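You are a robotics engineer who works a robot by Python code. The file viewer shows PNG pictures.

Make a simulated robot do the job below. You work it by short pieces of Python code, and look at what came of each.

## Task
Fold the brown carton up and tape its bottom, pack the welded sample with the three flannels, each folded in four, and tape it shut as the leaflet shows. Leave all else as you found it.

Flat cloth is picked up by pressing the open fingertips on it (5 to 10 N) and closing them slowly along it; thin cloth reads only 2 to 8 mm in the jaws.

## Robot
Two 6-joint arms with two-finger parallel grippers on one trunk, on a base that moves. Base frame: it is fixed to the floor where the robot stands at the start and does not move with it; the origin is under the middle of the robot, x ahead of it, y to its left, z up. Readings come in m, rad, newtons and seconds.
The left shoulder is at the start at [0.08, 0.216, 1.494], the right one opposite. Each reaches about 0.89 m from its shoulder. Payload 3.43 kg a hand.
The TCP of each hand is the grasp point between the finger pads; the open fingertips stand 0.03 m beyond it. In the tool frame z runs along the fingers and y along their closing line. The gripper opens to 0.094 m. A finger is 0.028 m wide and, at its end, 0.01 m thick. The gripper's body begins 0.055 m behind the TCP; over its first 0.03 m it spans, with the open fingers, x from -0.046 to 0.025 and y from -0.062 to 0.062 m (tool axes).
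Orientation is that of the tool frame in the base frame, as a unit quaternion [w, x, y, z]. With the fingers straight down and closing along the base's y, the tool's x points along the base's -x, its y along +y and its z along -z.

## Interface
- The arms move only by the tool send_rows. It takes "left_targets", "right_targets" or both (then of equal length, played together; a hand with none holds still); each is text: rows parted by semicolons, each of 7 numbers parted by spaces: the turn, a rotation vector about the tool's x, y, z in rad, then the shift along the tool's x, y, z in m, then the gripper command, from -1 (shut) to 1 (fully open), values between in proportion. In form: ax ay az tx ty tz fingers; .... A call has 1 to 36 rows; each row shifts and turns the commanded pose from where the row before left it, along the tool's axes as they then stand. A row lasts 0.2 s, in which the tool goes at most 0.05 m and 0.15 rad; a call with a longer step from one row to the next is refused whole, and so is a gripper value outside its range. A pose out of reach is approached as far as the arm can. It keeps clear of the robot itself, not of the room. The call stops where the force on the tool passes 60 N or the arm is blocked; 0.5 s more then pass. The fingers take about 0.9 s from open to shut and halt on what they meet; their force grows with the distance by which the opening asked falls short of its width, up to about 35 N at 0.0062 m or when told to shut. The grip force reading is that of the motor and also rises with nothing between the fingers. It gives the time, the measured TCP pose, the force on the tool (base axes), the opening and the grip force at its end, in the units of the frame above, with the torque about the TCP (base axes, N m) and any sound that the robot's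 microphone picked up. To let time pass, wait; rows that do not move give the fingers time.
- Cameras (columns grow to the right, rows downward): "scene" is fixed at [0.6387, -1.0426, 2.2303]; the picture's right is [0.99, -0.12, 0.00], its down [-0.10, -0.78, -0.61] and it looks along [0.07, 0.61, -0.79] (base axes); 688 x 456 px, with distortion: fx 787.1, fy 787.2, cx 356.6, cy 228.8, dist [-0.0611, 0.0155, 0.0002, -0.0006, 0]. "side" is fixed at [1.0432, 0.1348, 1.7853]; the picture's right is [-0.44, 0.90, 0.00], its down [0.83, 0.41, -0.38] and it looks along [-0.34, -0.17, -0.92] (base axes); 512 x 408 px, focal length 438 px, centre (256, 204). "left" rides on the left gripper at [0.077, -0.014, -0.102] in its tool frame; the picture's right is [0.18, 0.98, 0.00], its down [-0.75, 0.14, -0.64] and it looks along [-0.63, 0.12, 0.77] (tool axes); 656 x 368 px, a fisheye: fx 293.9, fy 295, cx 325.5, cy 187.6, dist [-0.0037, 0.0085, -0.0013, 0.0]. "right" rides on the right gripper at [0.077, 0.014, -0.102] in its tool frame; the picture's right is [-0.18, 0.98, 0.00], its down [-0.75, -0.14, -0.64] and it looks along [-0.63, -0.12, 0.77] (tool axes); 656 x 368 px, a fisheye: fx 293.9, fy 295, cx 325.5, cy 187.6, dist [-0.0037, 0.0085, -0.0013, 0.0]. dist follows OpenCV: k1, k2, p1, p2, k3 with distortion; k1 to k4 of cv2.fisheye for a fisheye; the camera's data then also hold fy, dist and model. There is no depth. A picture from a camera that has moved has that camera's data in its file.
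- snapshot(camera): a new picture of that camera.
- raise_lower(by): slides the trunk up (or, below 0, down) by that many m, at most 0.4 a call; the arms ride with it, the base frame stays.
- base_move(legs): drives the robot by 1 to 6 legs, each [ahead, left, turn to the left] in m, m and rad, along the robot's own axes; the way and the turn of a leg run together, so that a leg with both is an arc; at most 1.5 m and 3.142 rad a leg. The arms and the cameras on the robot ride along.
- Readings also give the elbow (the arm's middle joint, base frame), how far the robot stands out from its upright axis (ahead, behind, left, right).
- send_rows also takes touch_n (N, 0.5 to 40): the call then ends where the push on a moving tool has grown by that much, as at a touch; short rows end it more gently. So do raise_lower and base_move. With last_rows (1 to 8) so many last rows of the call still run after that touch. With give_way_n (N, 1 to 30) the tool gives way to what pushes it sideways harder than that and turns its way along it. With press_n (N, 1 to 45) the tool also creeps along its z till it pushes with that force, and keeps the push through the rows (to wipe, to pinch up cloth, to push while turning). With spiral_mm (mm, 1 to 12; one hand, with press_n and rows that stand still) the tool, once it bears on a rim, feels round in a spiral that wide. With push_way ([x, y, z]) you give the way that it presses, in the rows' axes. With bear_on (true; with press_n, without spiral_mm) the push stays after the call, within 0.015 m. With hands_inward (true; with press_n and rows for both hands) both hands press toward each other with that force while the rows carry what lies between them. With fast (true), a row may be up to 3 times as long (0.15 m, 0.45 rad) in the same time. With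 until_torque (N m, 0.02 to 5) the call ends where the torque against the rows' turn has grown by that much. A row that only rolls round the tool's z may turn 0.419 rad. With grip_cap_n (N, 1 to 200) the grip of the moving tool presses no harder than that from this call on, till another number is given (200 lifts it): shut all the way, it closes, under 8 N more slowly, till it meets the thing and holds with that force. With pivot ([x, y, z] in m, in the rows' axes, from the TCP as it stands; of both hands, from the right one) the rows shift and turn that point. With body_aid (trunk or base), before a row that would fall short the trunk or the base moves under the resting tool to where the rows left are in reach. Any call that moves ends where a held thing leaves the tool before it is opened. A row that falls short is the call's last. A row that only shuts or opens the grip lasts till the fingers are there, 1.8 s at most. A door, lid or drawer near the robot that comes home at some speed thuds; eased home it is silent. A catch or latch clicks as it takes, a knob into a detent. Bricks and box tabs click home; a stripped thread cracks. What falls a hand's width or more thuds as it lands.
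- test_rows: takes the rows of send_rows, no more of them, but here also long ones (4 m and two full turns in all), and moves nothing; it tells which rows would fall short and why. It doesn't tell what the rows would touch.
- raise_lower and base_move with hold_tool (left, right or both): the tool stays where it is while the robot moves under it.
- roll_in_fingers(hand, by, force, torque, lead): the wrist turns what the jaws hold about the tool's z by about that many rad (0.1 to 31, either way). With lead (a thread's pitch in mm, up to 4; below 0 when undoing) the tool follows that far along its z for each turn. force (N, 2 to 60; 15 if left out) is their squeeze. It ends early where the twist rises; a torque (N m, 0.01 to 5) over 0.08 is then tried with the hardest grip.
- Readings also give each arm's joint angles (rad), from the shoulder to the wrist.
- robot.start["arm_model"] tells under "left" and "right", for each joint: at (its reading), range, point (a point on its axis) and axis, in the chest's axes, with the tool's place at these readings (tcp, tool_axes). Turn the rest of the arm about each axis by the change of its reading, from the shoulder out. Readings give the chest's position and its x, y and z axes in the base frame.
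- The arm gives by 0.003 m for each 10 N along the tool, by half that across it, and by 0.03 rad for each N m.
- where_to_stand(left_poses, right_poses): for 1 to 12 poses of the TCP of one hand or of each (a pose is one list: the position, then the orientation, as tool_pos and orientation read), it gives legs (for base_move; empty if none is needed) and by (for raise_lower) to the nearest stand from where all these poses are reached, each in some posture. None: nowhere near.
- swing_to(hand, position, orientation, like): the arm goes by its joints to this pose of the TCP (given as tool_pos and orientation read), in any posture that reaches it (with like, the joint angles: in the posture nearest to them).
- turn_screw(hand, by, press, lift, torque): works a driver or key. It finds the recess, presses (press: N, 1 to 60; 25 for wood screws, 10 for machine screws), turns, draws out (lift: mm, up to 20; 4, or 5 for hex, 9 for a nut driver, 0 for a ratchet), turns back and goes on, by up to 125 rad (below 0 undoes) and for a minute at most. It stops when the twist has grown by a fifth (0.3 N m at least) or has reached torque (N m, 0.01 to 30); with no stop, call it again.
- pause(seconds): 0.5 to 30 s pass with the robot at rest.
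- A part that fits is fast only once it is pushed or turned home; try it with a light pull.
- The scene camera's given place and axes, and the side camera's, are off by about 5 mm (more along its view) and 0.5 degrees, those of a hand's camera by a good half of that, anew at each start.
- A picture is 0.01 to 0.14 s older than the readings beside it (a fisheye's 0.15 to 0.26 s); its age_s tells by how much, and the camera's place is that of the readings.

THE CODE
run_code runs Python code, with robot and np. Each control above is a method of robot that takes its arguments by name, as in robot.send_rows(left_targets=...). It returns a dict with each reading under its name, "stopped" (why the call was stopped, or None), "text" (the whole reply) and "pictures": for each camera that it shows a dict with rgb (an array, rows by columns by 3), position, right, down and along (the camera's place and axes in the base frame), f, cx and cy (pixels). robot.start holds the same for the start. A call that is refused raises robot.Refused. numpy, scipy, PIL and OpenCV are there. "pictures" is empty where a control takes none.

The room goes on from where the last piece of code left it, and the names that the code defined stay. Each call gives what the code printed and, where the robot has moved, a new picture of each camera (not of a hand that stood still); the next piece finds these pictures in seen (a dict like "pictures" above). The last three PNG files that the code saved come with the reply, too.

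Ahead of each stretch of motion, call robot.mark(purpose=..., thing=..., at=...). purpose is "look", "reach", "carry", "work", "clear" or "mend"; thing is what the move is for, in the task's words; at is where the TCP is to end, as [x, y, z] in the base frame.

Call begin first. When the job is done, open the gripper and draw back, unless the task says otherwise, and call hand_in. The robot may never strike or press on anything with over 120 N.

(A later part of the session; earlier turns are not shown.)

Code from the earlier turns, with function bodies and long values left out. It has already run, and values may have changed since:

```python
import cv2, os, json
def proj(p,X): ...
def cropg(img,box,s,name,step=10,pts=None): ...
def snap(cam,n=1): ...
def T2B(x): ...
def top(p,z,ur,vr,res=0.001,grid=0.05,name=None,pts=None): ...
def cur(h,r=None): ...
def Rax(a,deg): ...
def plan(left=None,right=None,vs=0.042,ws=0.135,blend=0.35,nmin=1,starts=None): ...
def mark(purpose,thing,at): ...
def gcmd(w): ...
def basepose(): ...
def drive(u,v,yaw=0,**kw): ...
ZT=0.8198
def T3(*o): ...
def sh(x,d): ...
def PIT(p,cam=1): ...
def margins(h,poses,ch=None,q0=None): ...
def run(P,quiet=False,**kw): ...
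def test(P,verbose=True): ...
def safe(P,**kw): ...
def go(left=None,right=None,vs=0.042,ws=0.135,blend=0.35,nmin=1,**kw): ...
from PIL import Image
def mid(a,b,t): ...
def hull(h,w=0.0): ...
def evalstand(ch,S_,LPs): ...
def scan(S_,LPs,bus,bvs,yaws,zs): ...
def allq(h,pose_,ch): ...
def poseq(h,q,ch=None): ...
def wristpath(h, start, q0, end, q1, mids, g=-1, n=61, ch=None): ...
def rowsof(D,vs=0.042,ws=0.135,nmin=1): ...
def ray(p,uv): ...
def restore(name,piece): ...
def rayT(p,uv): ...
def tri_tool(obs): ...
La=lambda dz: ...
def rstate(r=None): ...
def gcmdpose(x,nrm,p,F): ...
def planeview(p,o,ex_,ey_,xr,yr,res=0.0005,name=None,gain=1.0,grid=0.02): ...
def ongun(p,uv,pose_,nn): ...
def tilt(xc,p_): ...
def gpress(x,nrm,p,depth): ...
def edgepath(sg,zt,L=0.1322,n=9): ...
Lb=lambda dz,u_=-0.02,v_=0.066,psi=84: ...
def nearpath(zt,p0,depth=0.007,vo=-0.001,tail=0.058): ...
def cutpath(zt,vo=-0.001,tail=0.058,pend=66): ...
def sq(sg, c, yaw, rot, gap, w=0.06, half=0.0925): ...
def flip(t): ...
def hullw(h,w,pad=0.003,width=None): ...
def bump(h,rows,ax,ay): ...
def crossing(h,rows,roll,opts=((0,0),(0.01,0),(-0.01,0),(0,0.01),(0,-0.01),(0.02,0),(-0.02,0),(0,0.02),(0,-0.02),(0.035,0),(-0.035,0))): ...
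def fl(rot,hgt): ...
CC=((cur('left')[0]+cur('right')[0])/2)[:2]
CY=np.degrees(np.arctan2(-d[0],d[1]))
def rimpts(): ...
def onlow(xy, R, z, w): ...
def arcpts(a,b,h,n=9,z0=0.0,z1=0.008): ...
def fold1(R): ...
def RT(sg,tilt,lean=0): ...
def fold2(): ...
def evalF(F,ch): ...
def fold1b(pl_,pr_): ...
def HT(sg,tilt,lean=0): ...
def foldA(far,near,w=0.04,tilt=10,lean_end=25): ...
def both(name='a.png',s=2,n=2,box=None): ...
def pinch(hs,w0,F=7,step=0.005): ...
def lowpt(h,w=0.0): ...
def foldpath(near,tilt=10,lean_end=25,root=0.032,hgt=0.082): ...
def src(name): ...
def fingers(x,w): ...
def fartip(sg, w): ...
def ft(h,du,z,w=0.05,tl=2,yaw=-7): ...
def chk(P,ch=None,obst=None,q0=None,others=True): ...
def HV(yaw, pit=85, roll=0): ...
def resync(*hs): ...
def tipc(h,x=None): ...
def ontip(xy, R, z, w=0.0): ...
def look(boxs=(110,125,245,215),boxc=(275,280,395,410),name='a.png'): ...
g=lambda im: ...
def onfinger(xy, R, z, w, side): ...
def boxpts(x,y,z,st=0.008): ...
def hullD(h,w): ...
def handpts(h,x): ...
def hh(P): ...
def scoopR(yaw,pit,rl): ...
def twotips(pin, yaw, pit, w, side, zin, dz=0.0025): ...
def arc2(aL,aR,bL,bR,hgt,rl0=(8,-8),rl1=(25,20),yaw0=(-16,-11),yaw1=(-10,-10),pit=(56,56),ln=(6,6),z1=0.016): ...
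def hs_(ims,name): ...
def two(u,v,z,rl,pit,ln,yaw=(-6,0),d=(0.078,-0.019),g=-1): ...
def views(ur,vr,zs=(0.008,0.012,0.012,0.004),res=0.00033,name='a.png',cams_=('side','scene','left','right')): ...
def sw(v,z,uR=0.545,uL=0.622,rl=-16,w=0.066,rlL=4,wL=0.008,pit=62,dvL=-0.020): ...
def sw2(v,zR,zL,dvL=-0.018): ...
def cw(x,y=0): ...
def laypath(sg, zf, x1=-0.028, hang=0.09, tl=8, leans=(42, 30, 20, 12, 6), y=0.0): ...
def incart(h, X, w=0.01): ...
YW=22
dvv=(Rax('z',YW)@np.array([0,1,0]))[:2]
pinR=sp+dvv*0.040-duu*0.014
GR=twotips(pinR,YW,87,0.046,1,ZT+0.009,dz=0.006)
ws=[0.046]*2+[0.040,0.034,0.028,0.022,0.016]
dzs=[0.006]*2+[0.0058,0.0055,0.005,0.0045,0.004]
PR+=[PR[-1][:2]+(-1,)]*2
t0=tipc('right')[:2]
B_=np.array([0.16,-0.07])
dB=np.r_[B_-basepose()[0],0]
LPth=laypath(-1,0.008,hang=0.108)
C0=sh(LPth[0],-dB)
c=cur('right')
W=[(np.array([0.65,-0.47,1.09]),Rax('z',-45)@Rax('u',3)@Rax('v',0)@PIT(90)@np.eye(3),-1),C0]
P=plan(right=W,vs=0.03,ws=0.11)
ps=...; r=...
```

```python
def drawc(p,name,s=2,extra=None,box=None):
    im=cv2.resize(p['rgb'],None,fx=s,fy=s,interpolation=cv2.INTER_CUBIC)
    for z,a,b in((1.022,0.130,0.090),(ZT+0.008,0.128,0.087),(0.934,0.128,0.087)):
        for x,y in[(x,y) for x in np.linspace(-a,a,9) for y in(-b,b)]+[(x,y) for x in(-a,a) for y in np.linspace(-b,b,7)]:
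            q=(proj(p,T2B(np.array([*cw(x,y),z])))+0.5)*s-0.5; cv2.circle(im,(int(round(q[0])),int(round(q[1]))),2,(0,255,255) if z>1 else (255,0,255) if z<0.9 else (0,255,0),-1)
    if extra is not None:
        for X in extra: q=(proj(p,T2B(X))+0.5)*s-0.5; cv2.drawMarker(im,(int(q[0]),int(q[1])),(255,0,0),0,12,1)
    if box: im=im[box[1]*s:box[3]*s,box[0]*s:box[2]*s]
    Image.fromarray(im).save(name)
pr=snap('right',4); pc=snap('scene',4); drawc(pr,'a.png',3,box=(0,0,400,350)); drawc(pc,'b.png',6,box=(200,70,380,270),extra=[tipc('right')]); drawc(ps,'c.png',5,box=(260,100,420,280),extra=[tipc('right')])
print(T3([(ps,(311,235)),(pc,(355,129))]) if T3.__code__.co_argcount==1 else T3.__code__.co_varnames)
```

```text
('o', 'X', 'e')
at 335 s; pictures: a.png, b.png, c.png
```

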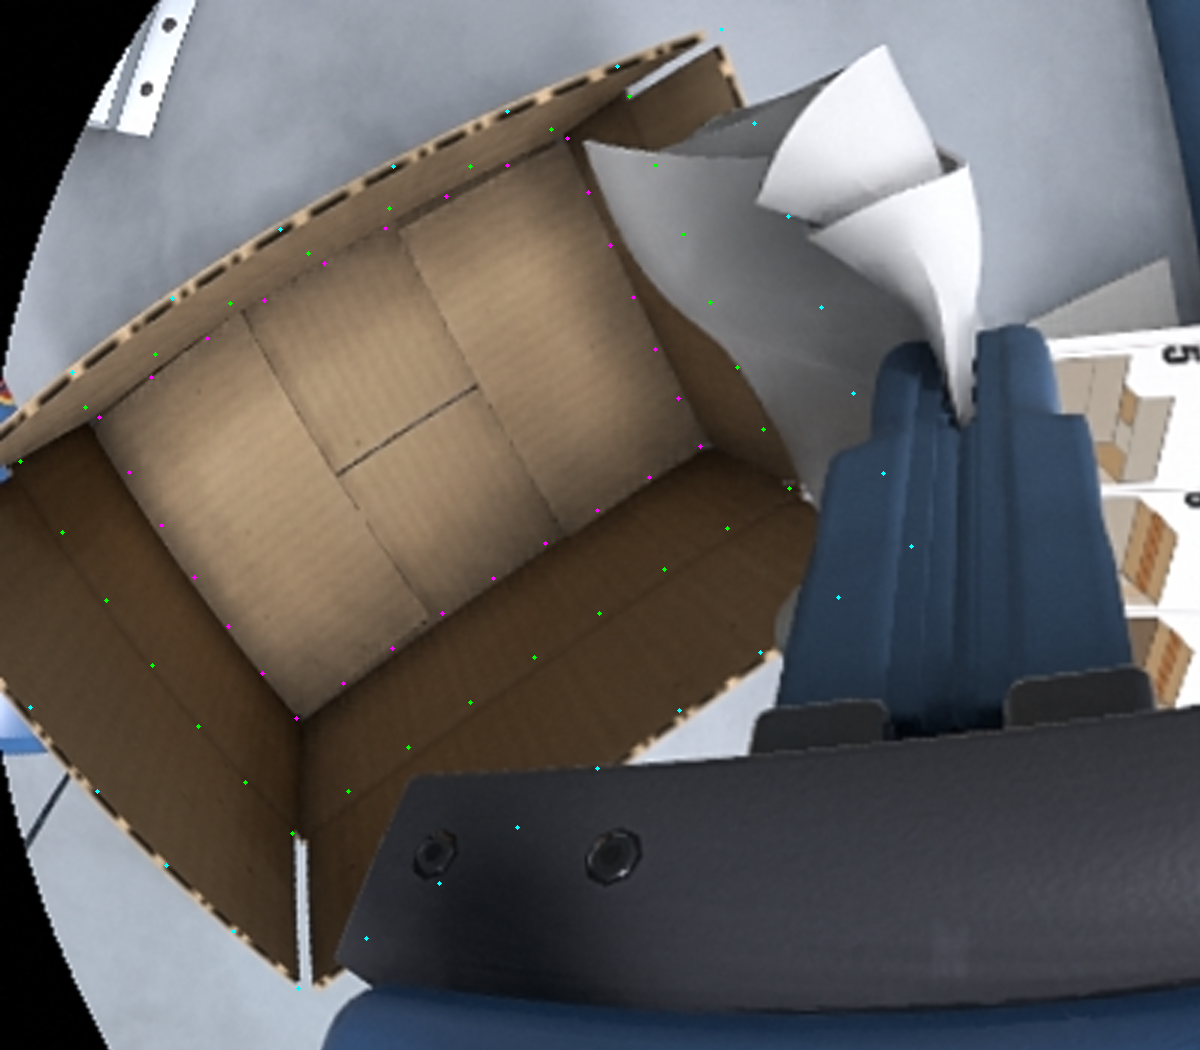

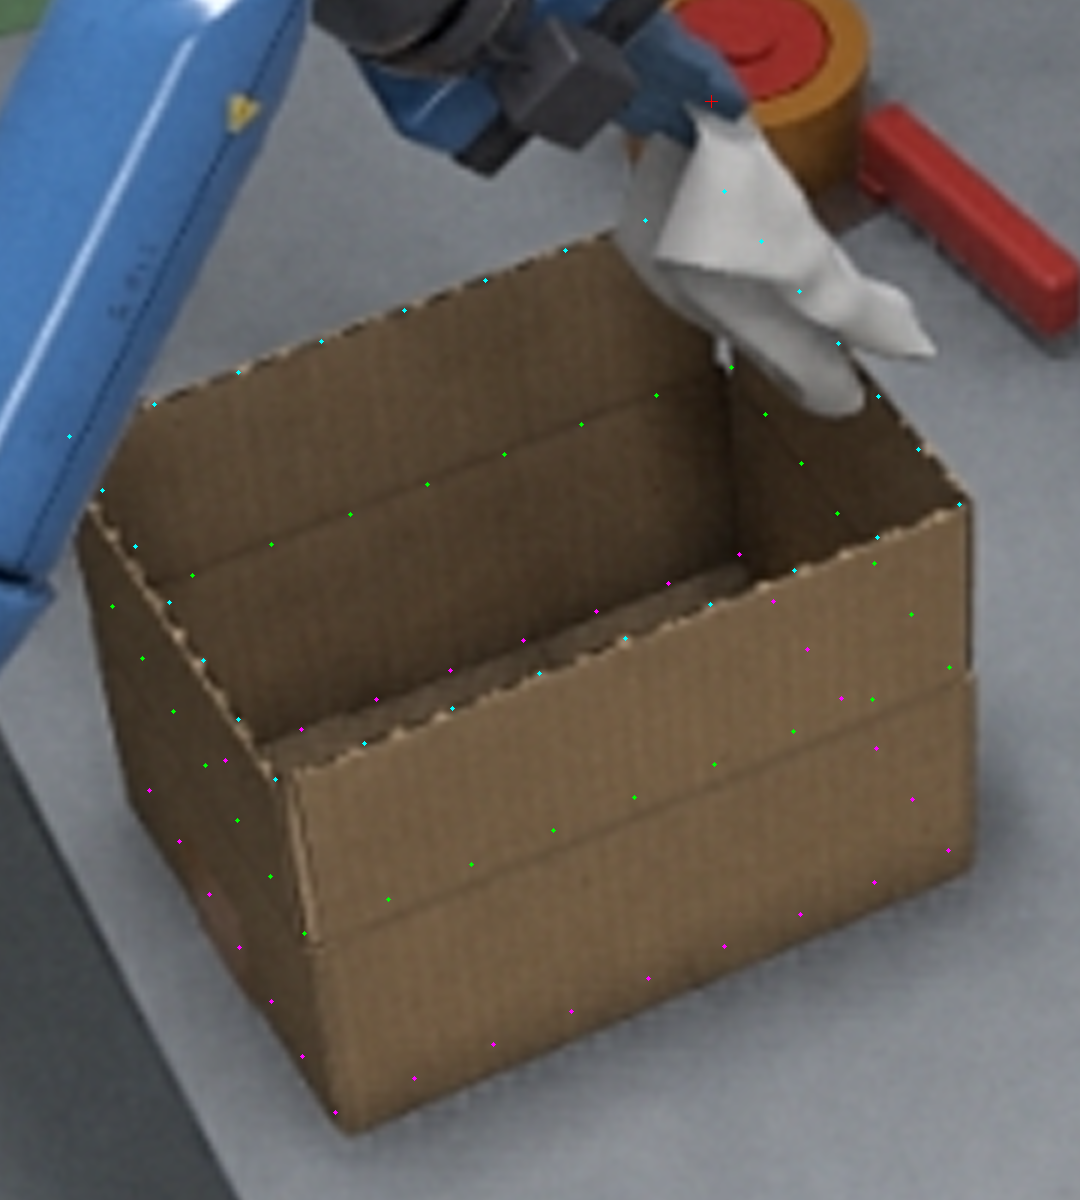

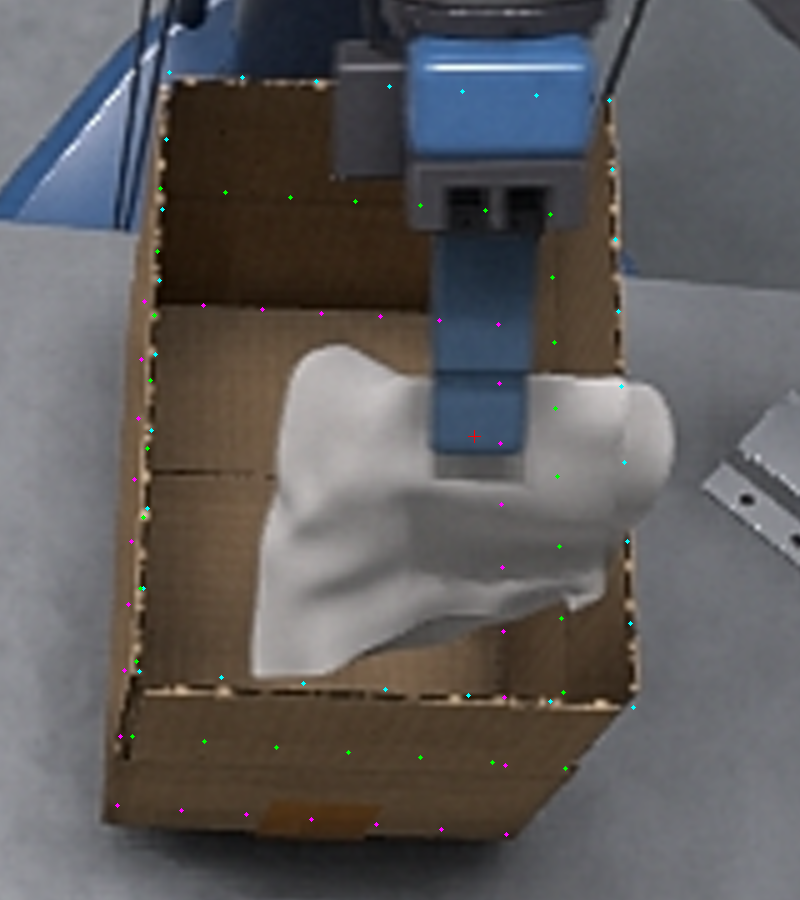

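```python
def lay(sg,x,z,lean,y=0.001,tl=8,w=0): return ontip(cw(x,y),Rax('z',CY)@HT(sg,tl,lean),ZT+z,w)
zf=0.008
W1=[lay(-1,0.052,0.305,36),lay(-1,0.046,0.22,27),lay(-1,0.064,zf+0.13,18),lay(-1,0.064,zf+0.108,16)]
W2=[lay(-1,0.040,zf+0.088,13),lay(-1,0.003,zf+0.048,9),lay(-1,-0.030,zf+0.015,5)]
Pall=plan(right=W1+W2,vs=0.025); print(incart('right',Pall['right'])); print(margins('right',Pall['right'])); test(Pall)
mark('carry','white flannel',W2[-1][0]); r=go(right=W1,vs=0.025)
if not r['bad']:
    drawc(snap('right',3),'a.png',2); drawc(snap('side',3),'b.png',5,box=(260,90,420,280),extra=[tipc('right')])
```

```text
[0.045 0.024 0.008 0.008]
mar [1.45 1.19 0.38 2.71 0.35 1.05]  min|q6| 1.39 maxdq 0.10 Dmax 0.553 end [-0.37  0.04  1.48  0.1  -1.39  1.9 ]
TEST: every row is in reach
t=338.1 stopped=None
 r p=[ 0.688  -0.1173  0.9685] F=[-0.5  0.6  0.8] T=[ 0.07 -0.11  0.13] gap=0.0034 fg=35.0 q=[-0.33  0.16  1.6   0.05 -1.46  1.9 ] dev=[-0.1  1.4 -0.1] 0.005
 right joints allow a turn about the tool's z of: [1.047, -4.887] | stops so far: 2, the hardest at 78 N
at 339 s; pictures: scene, right, side, a.png, b.png
```

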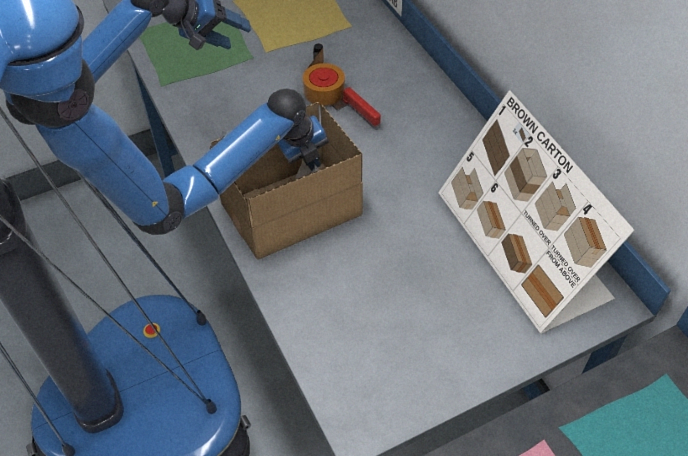

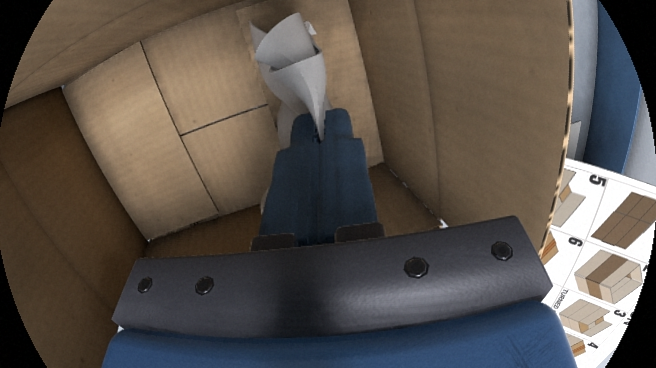

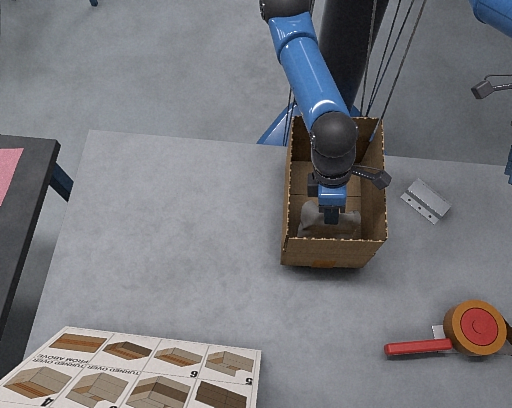

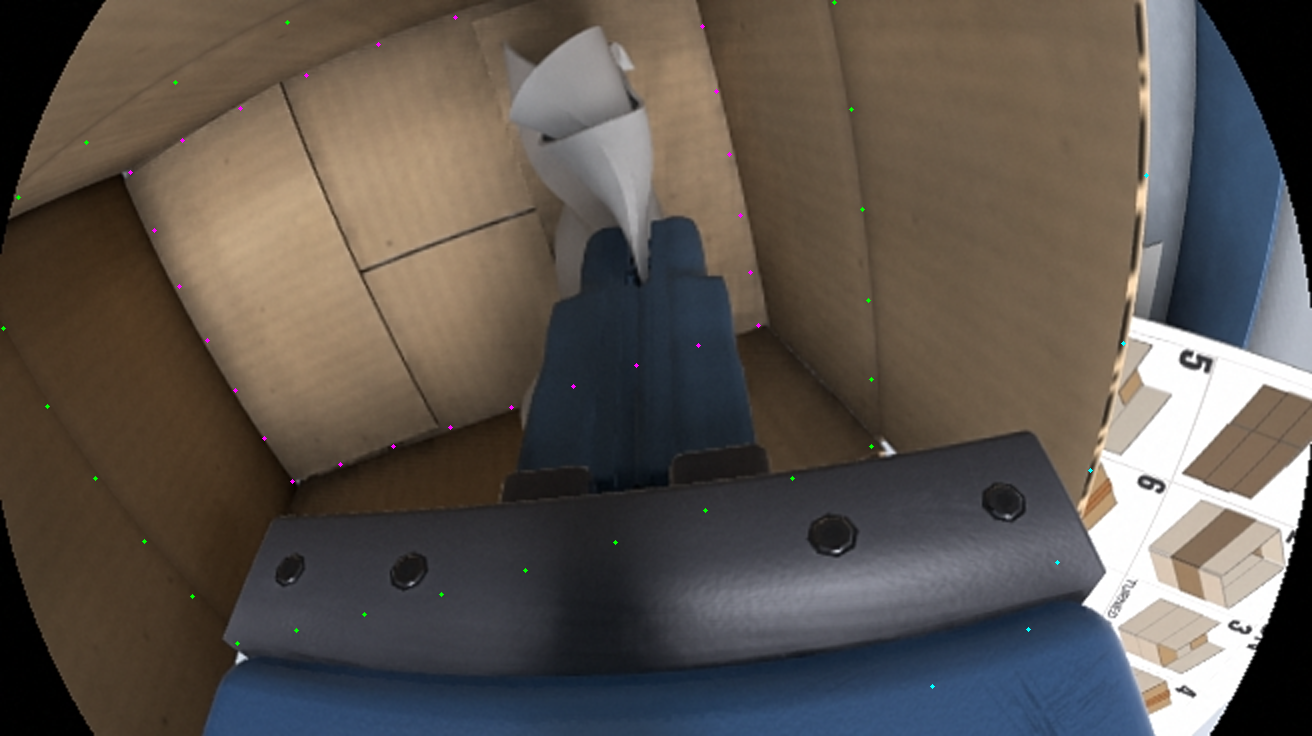

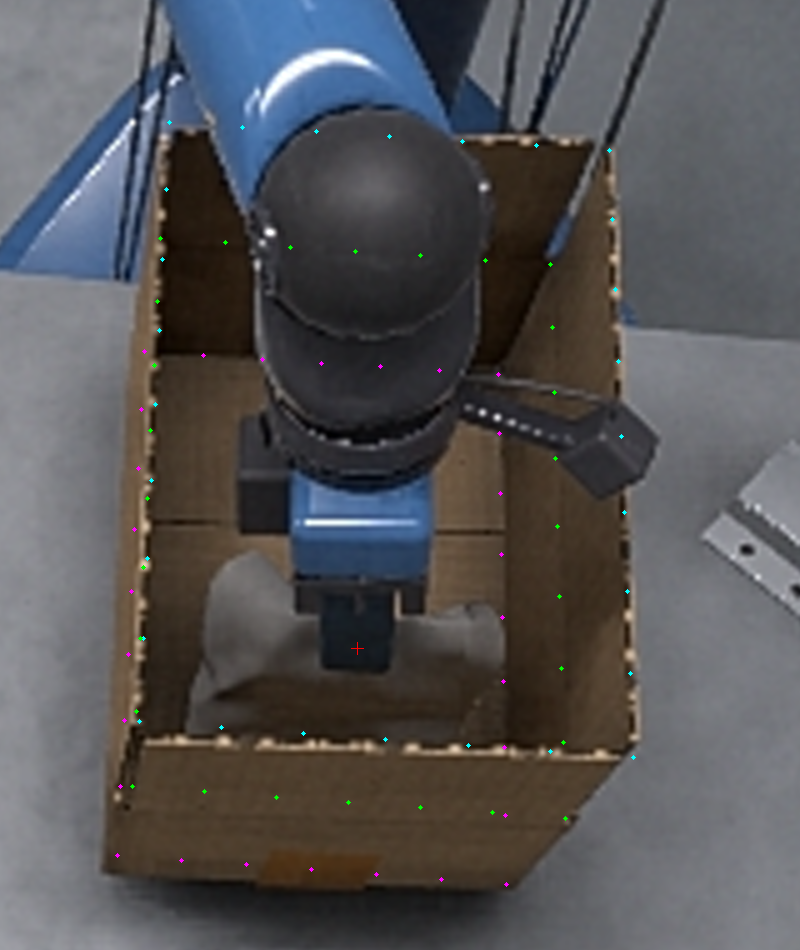

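```python
ps=snap('side',5); pc=snap('scene',5)
def drawh(p,h,name,s,box):
    im=cv2.resize(p['rgb'],None,fx=s,fy=s,interpolation=cv2.INTER_CUBIC); x=cur(h); X=x[0]+hull(h,0.004)@x[1].T
    for q in (proj(p,T2B(X))+0.5)*s-0.5: cv2.circle(im,(int(round(q[0])),int(round(q[1]))),2,(255,0,0),-1)
    Image.fromarray(im[box[1]*s:box[3]*s,box[0]*s:box[2]*s]).save(name)
drawh(ps,'right','a.png',10,(295,150,410,230)); drawh(pc,'right','b.png',10,(260,85,350,180))
x=cur('right'); A=(x[0]+hull('right',0.004)@x[1].T-[*CC,ZT])@Rax('z',CY); print(A[np.argsort(-A[:,1])][:6].round(3),A[np.argsort(A[:,1])][:4].round(3))
```

```text
[[0.023 0.081 0.263]
 [0.058 0.08  0.273]
 [0.026 0.072 0.251]
 [0.061 0.07  0.261]
 [0.029 0.062 0.239]
 [0.064 0.061 0.249]] [[ 0.052 -0.078  0.242]
 [ 0.004 -0.076  0.228]
 [ 0.058 -0.075  0.223]
 [ 0.01  -0.073  0.209]]
at 339 s; pictures: a.png, b.png
```

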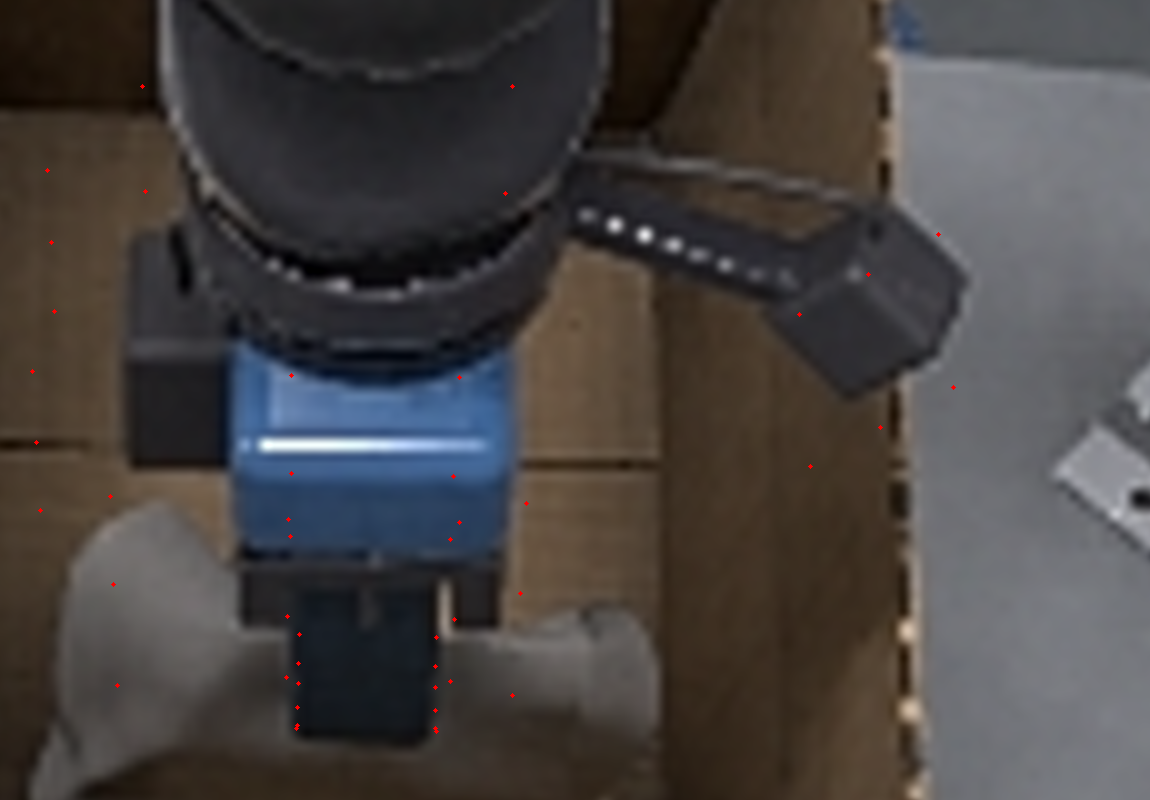

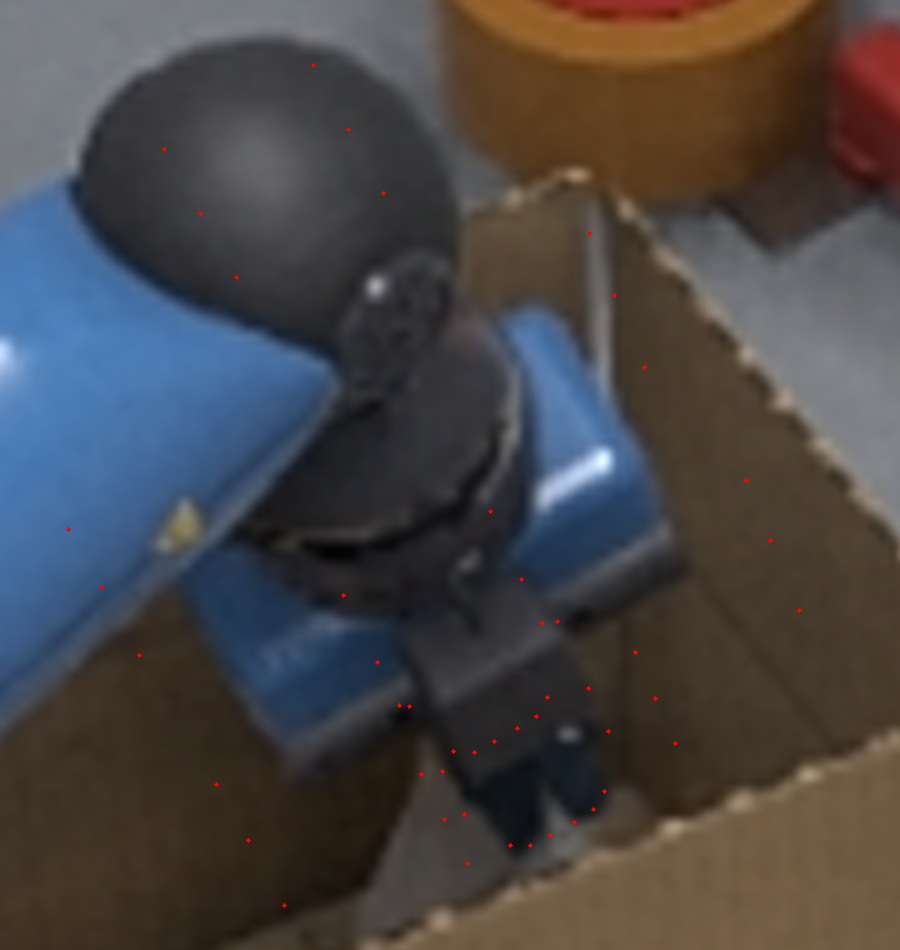

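```python
def lay(sg,x,z,lean,y=0.002,tl=10,w=0): return ontip(cw(x,sg*y),Rax('z',CY)@HT(sg,tl,lean),ZT+z,w)
W2=[lay(-1,0.068,zf+0.098,15),lay(-1,0.040,zf+0.080,13),lay(-1,0.003,zf+0.044,9),lay(-1,-0.028,zf+0.014,5)]
r=go(right=W2,vs=0.015)
if not r['bad']:
    drawc(snap('right',3),'a.png',2); drawc(snap('side',3),'b.png',5,box=(260,90,420,280),extra=[tipc('right')])
```

```text
t=341.2 stopped=None
 r p=[ 0.6019 -0.1238  0.8741] F=[0.  0.3 0.4] T=[ 0.12 -0.12  0.1 ] gap=0.0034 fg=35.4 q=[-0.34  0.04  1.48  0.14 -1.38  1.86] dev=[0. 1. 0.] 0.006
 right joints allow a turn about the tool's z of: [1.047, -4.887] | stops so far: 2, the hardest at 78 N
at 341 s; pictures: scene, right, side, a.png, b.png
```

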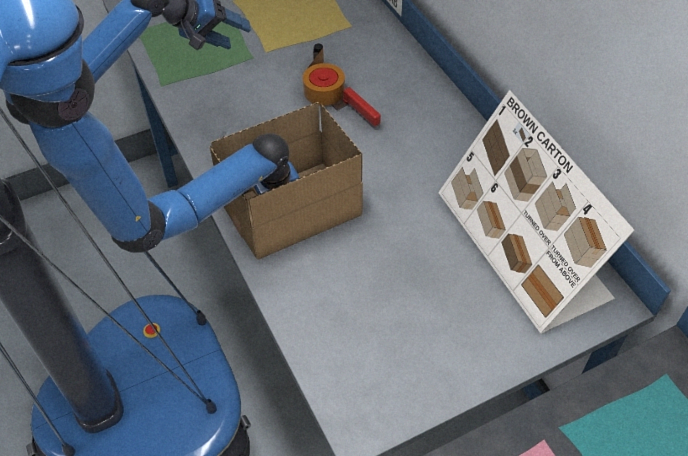

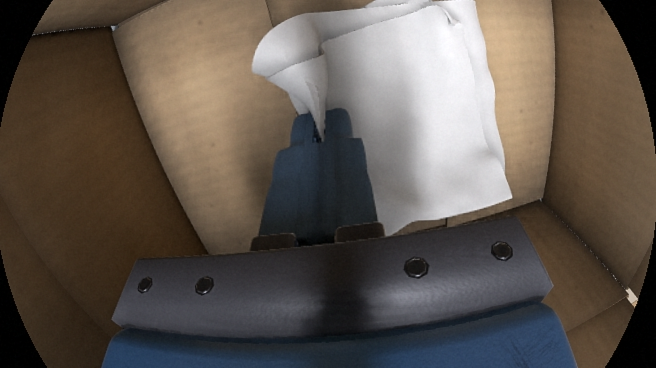

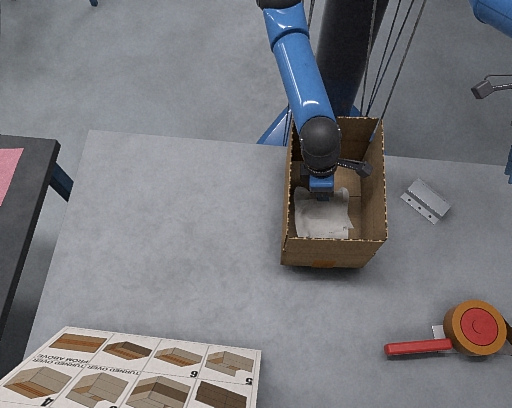

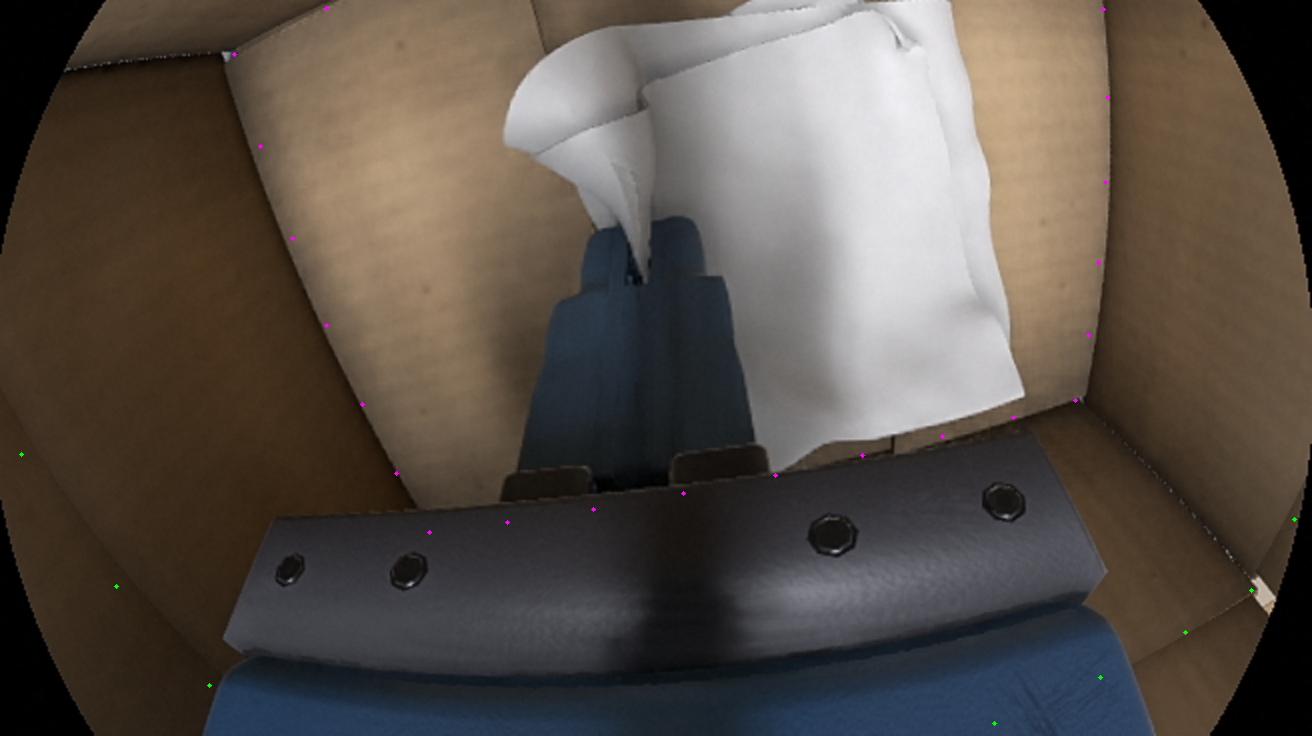

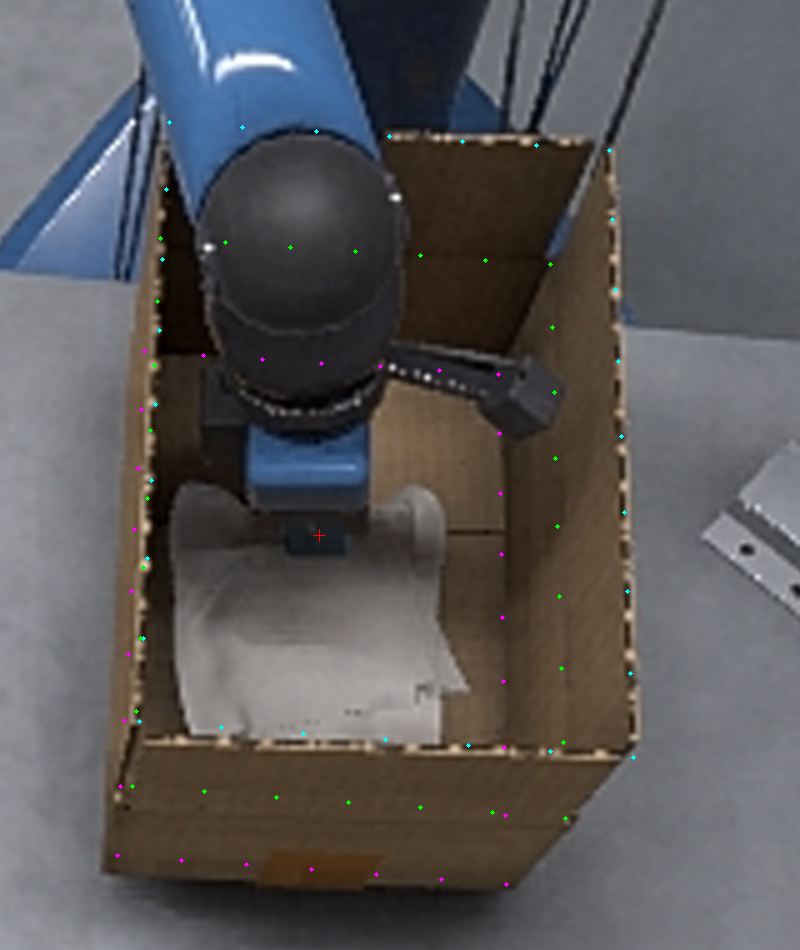

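```python
W3=[lay(-1,-0.038,zf+0.012,2,y=-0.002)]; W4=[lay(-1,-0.046,zf+0.014,0,w=0.03,y=-0.002),lay(-1,-0.052,zf+0.03,0,w=0.034,y=-0.002)]
print(incart('right',W3+W4))
r=go(right=W3,vs=0.012,quiet=True); mark('clear','white flannel',W4[-1][0])
if not r['bad']: r=go(right=W4[:1],nmin=3)
def ctop(p,z,name=None,res=0.0003): return top(p,ZT+z,(CC[0]-0.14,CC[0]+0.14),(CC[1]-0.10,CC[1]+0.10),res,0.02,name)
hs_([ctop(snap('right',3),0.016),ctop(snap('side',3),0.016)],'a.png'); Image.fromarray(cv2.resize(snap('right',3)['rgb'][0:240,170:560],None,fx=3.2,fy=3.2,interpolation=cv2.INTER_CUBIC)).save('b.png')
```

```text
[0.107 0.014 0.012 0.004]
t=342.7 stopped=None
 r p=[ 0.586  -0.1203  0.8733] F=[-0.4  0.4  0.6] T=[-0.12 -0.03  0.04] gap=0.0302 fg=0.0 q=[-0.34  0.04  1.47  0.17 -1.46  1.87] dev=[-0.4  1.  -0.5] 0.003
 right joints allow a turn about the tool's z of: [1.047, -4.887] | stops so far: 2, the hardest at 78 N
at 343 s; pictures: scene, right, side, a.png, b.png
```

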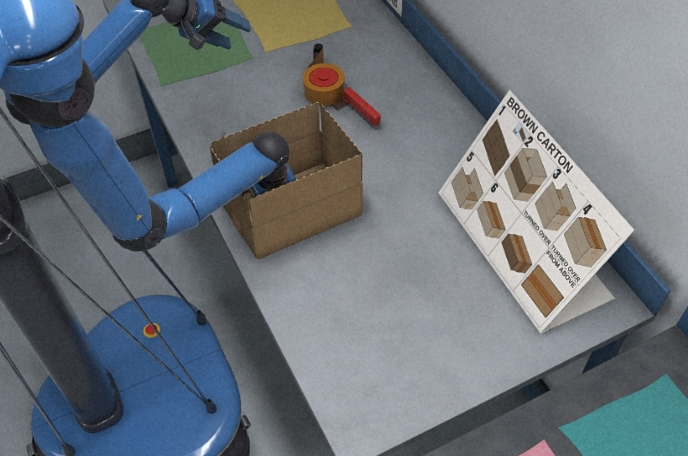

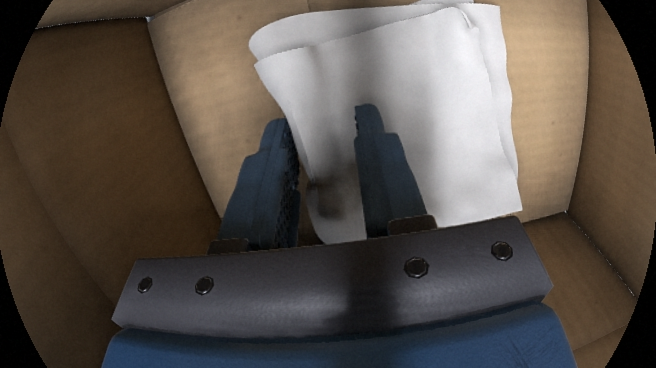

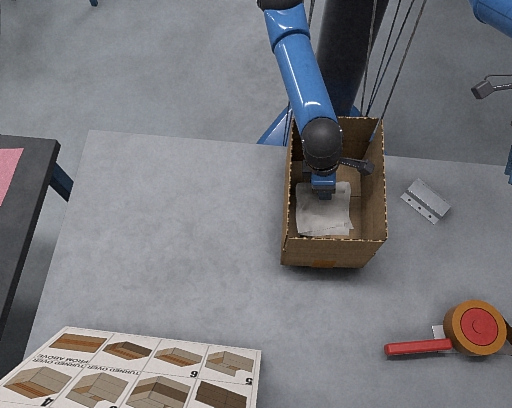

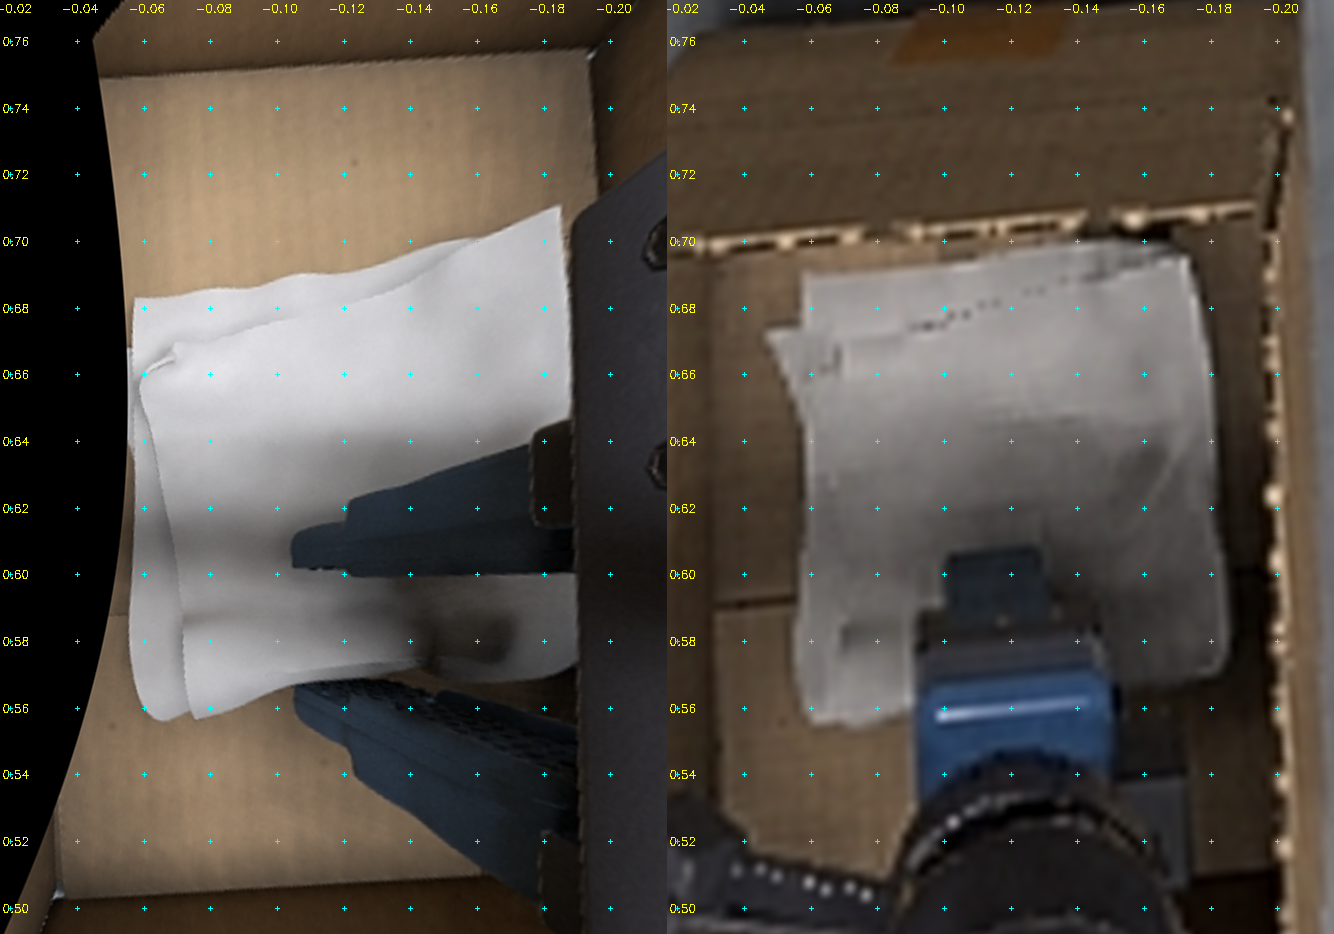

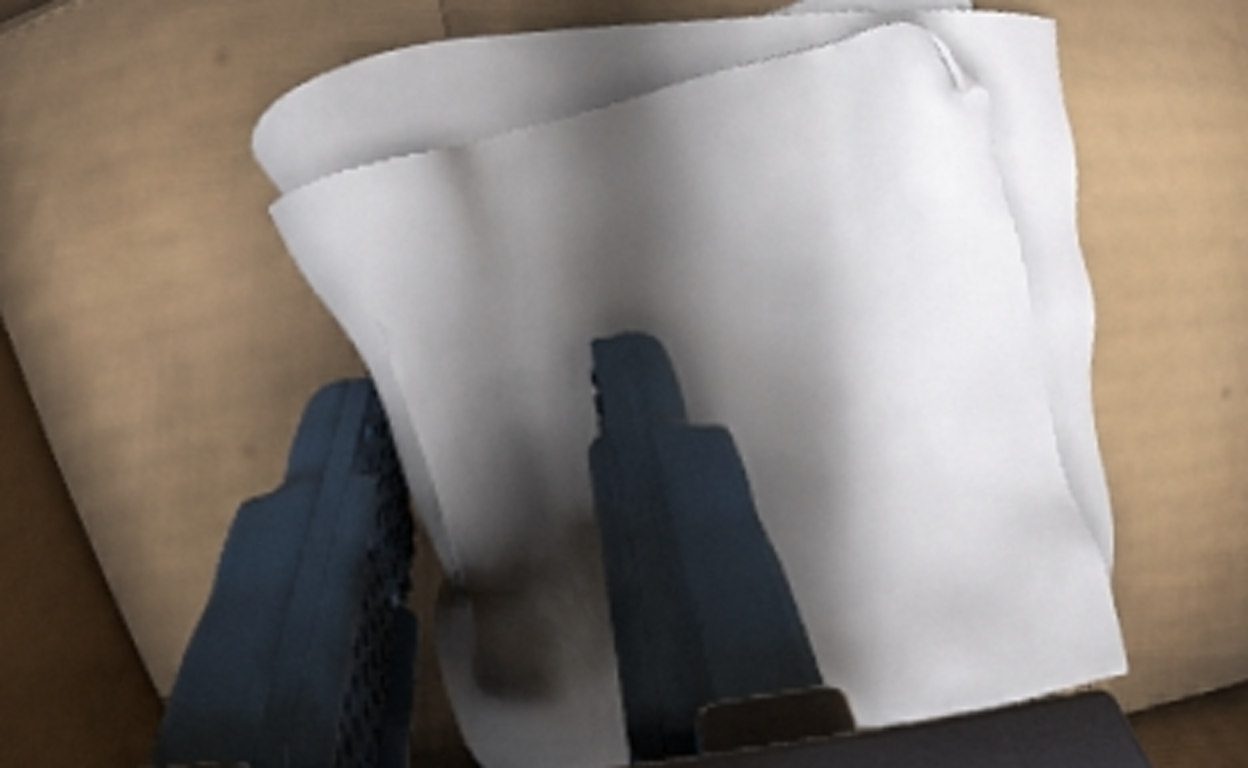

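```python
ps=snap('side',6); pl=snap('left',4)
hs_([top(ps,ZT+0.002,(0.51,0.66),(0.05,0.20),0.00025,0.01),top(pl,ZT+0.002,(0.51,0.66),(0.05,0.20),0.00025,0.01)],'a.png')
cropg(ps['rgb'],(395,172,460,230),16,'b.png',step=5); cropg(pl['rgb'],(505,0,625,75),10,'c.png')
```

```text
at 343 s; pictures: a.png, b.png, c.png
```

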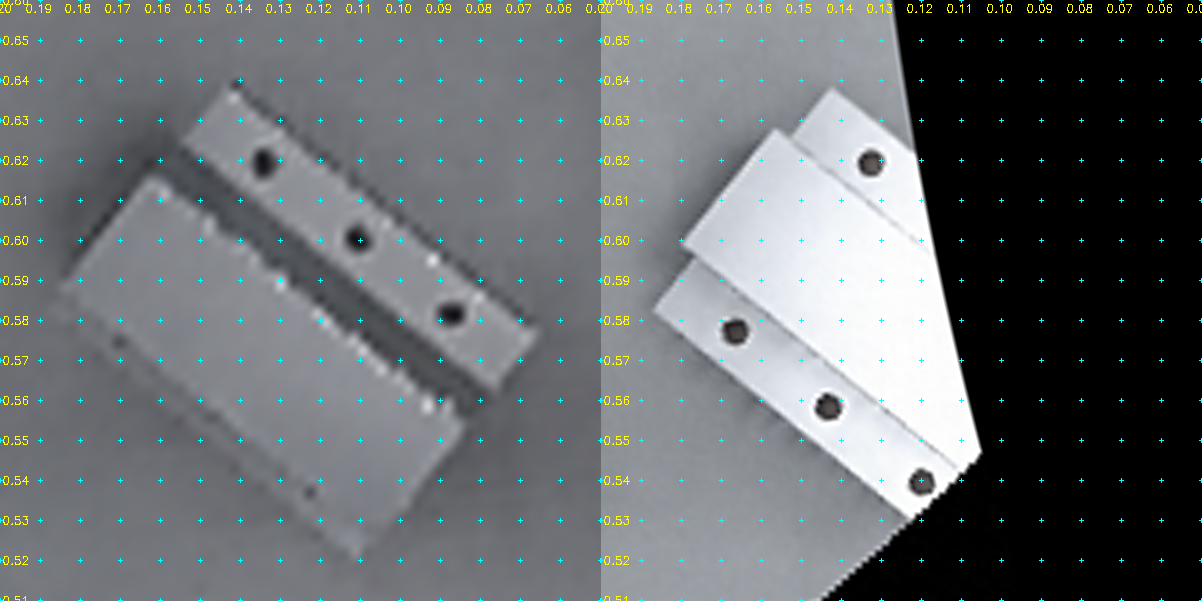

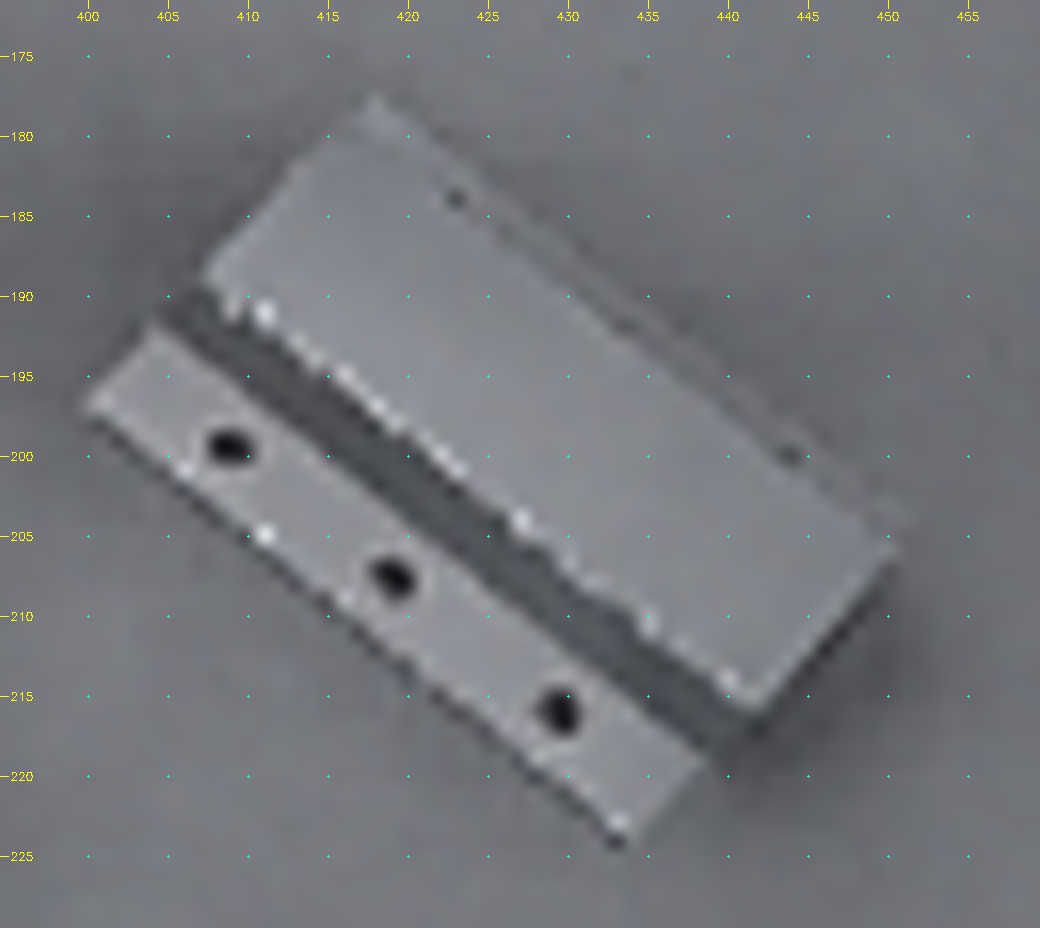

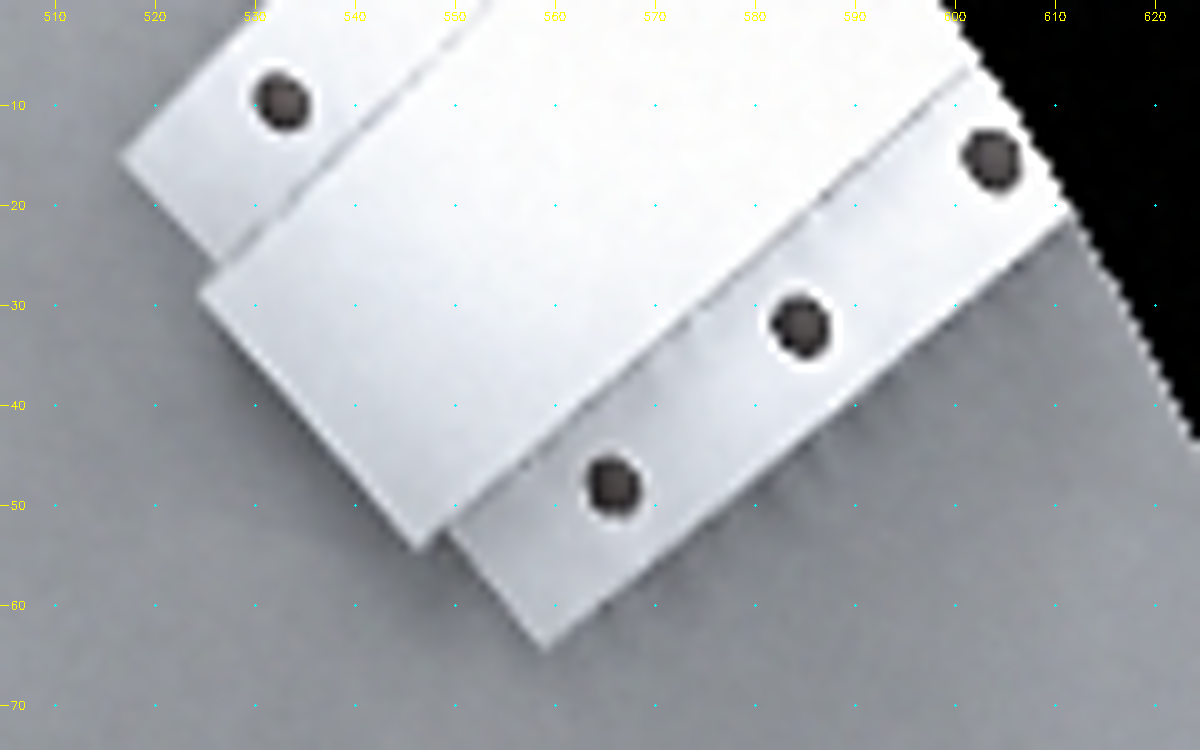

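```python
SC=np.array([0.579,0.1265]); RS=Rax('z',-38.6)@HT(1,10,0); GS=ontip(SC,RS,ZT+0.0065,0.056)
RP=(np.array([0.70,-0.36,1.11]),HT(-1,5,40),gcmd(0.04))
WR=[lay(-1,-0.044,zf+0.035,1,w=0.042),lay(-1,-0.02,0.12,10,w=0.04),lay(-1,0.02,0.25,26,w=0.04),(np.array([0.68,-0.22,1.125]),HT(-1,8,35),gcmd(0.04)),RP]
WL=[(np.array([0.61,0.15,1.03]),mid(cur('left')[1],RS,0.6),gcmd(0.056)),sh(GS,[0,0,0.07]),sh(GS,[0,0,0.035])]
P=plan(WL,WR,vs=0.035); chk(P); print(incart('right',P['right']))
mark('reach','welded sample',GS[0]); r=safe(P)
if not r['bad']:
    pl=snap('left',3); pts=[f.mean(0) for f in fingers(GS,0.056)]
    hs_([top(pl,ZT+0.003,(0.51,0.66),(0.05,0.20),0.00025,0.01,pts=pts+[np.r_[SC,0]]),ctop(snap('side',3),0.016,res=0.00045)],'a.png')
```

```text
left mar [1.77 0.92 0.22 2.72 0.21 1.87]  min|q6| 1.31 maxdq 0.09 Dmax 0.537 end [ 0.02  0.02  1.56  0.14 -1.69  0.89] | carton 0.074@14 mast 0.056 lowest 0.0415
right mar [1.5  1.15 0.38 2.61 0.3  1.05]  min|q6| 1.47 maxdq 0.12 Dmax 0.545 end [ 0.28  0.05  2.08  0.25 -1.47  1.38] | carton 0.004@1 mast 0.075 lowest 0.0334
arms 0.108@5 of 16 (end 0.315)
[0.101 0.02  0.014 0.   ]
t=346.5 stopped=None
 l p=[0.5824 0.1304 0.8934] F=[-1.3 -0.5 -0.2] T=[ 0.11 -0.17  0.17] gap=0.0557 fg=0.0 q=[ 0.02  0.02  1.56  0.14 -1.69  0.89] dev=[ 0.2 -0.1  0.1] 0.003
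 r p=[ 0.7002 -0.359   1.1099] F=[-0.9  1.1  0.4] T=[-0.06  0.02 -0.16] gap=0.0413 fg=0.0 q=[ 0.28  0.04  2.08  0.25 -1.46  1.38] dev=[ 0.2  1.  -0.1] 0.003
 left joints allow a turn about the tool's z of: [3.84, -2.094] | right joints allow a turn about the tool's z of: [1.571, -4.363] | stops so far: 2, the hardest at 78 N
at 346 s; pictures: scene, right, left, side, a.png
```

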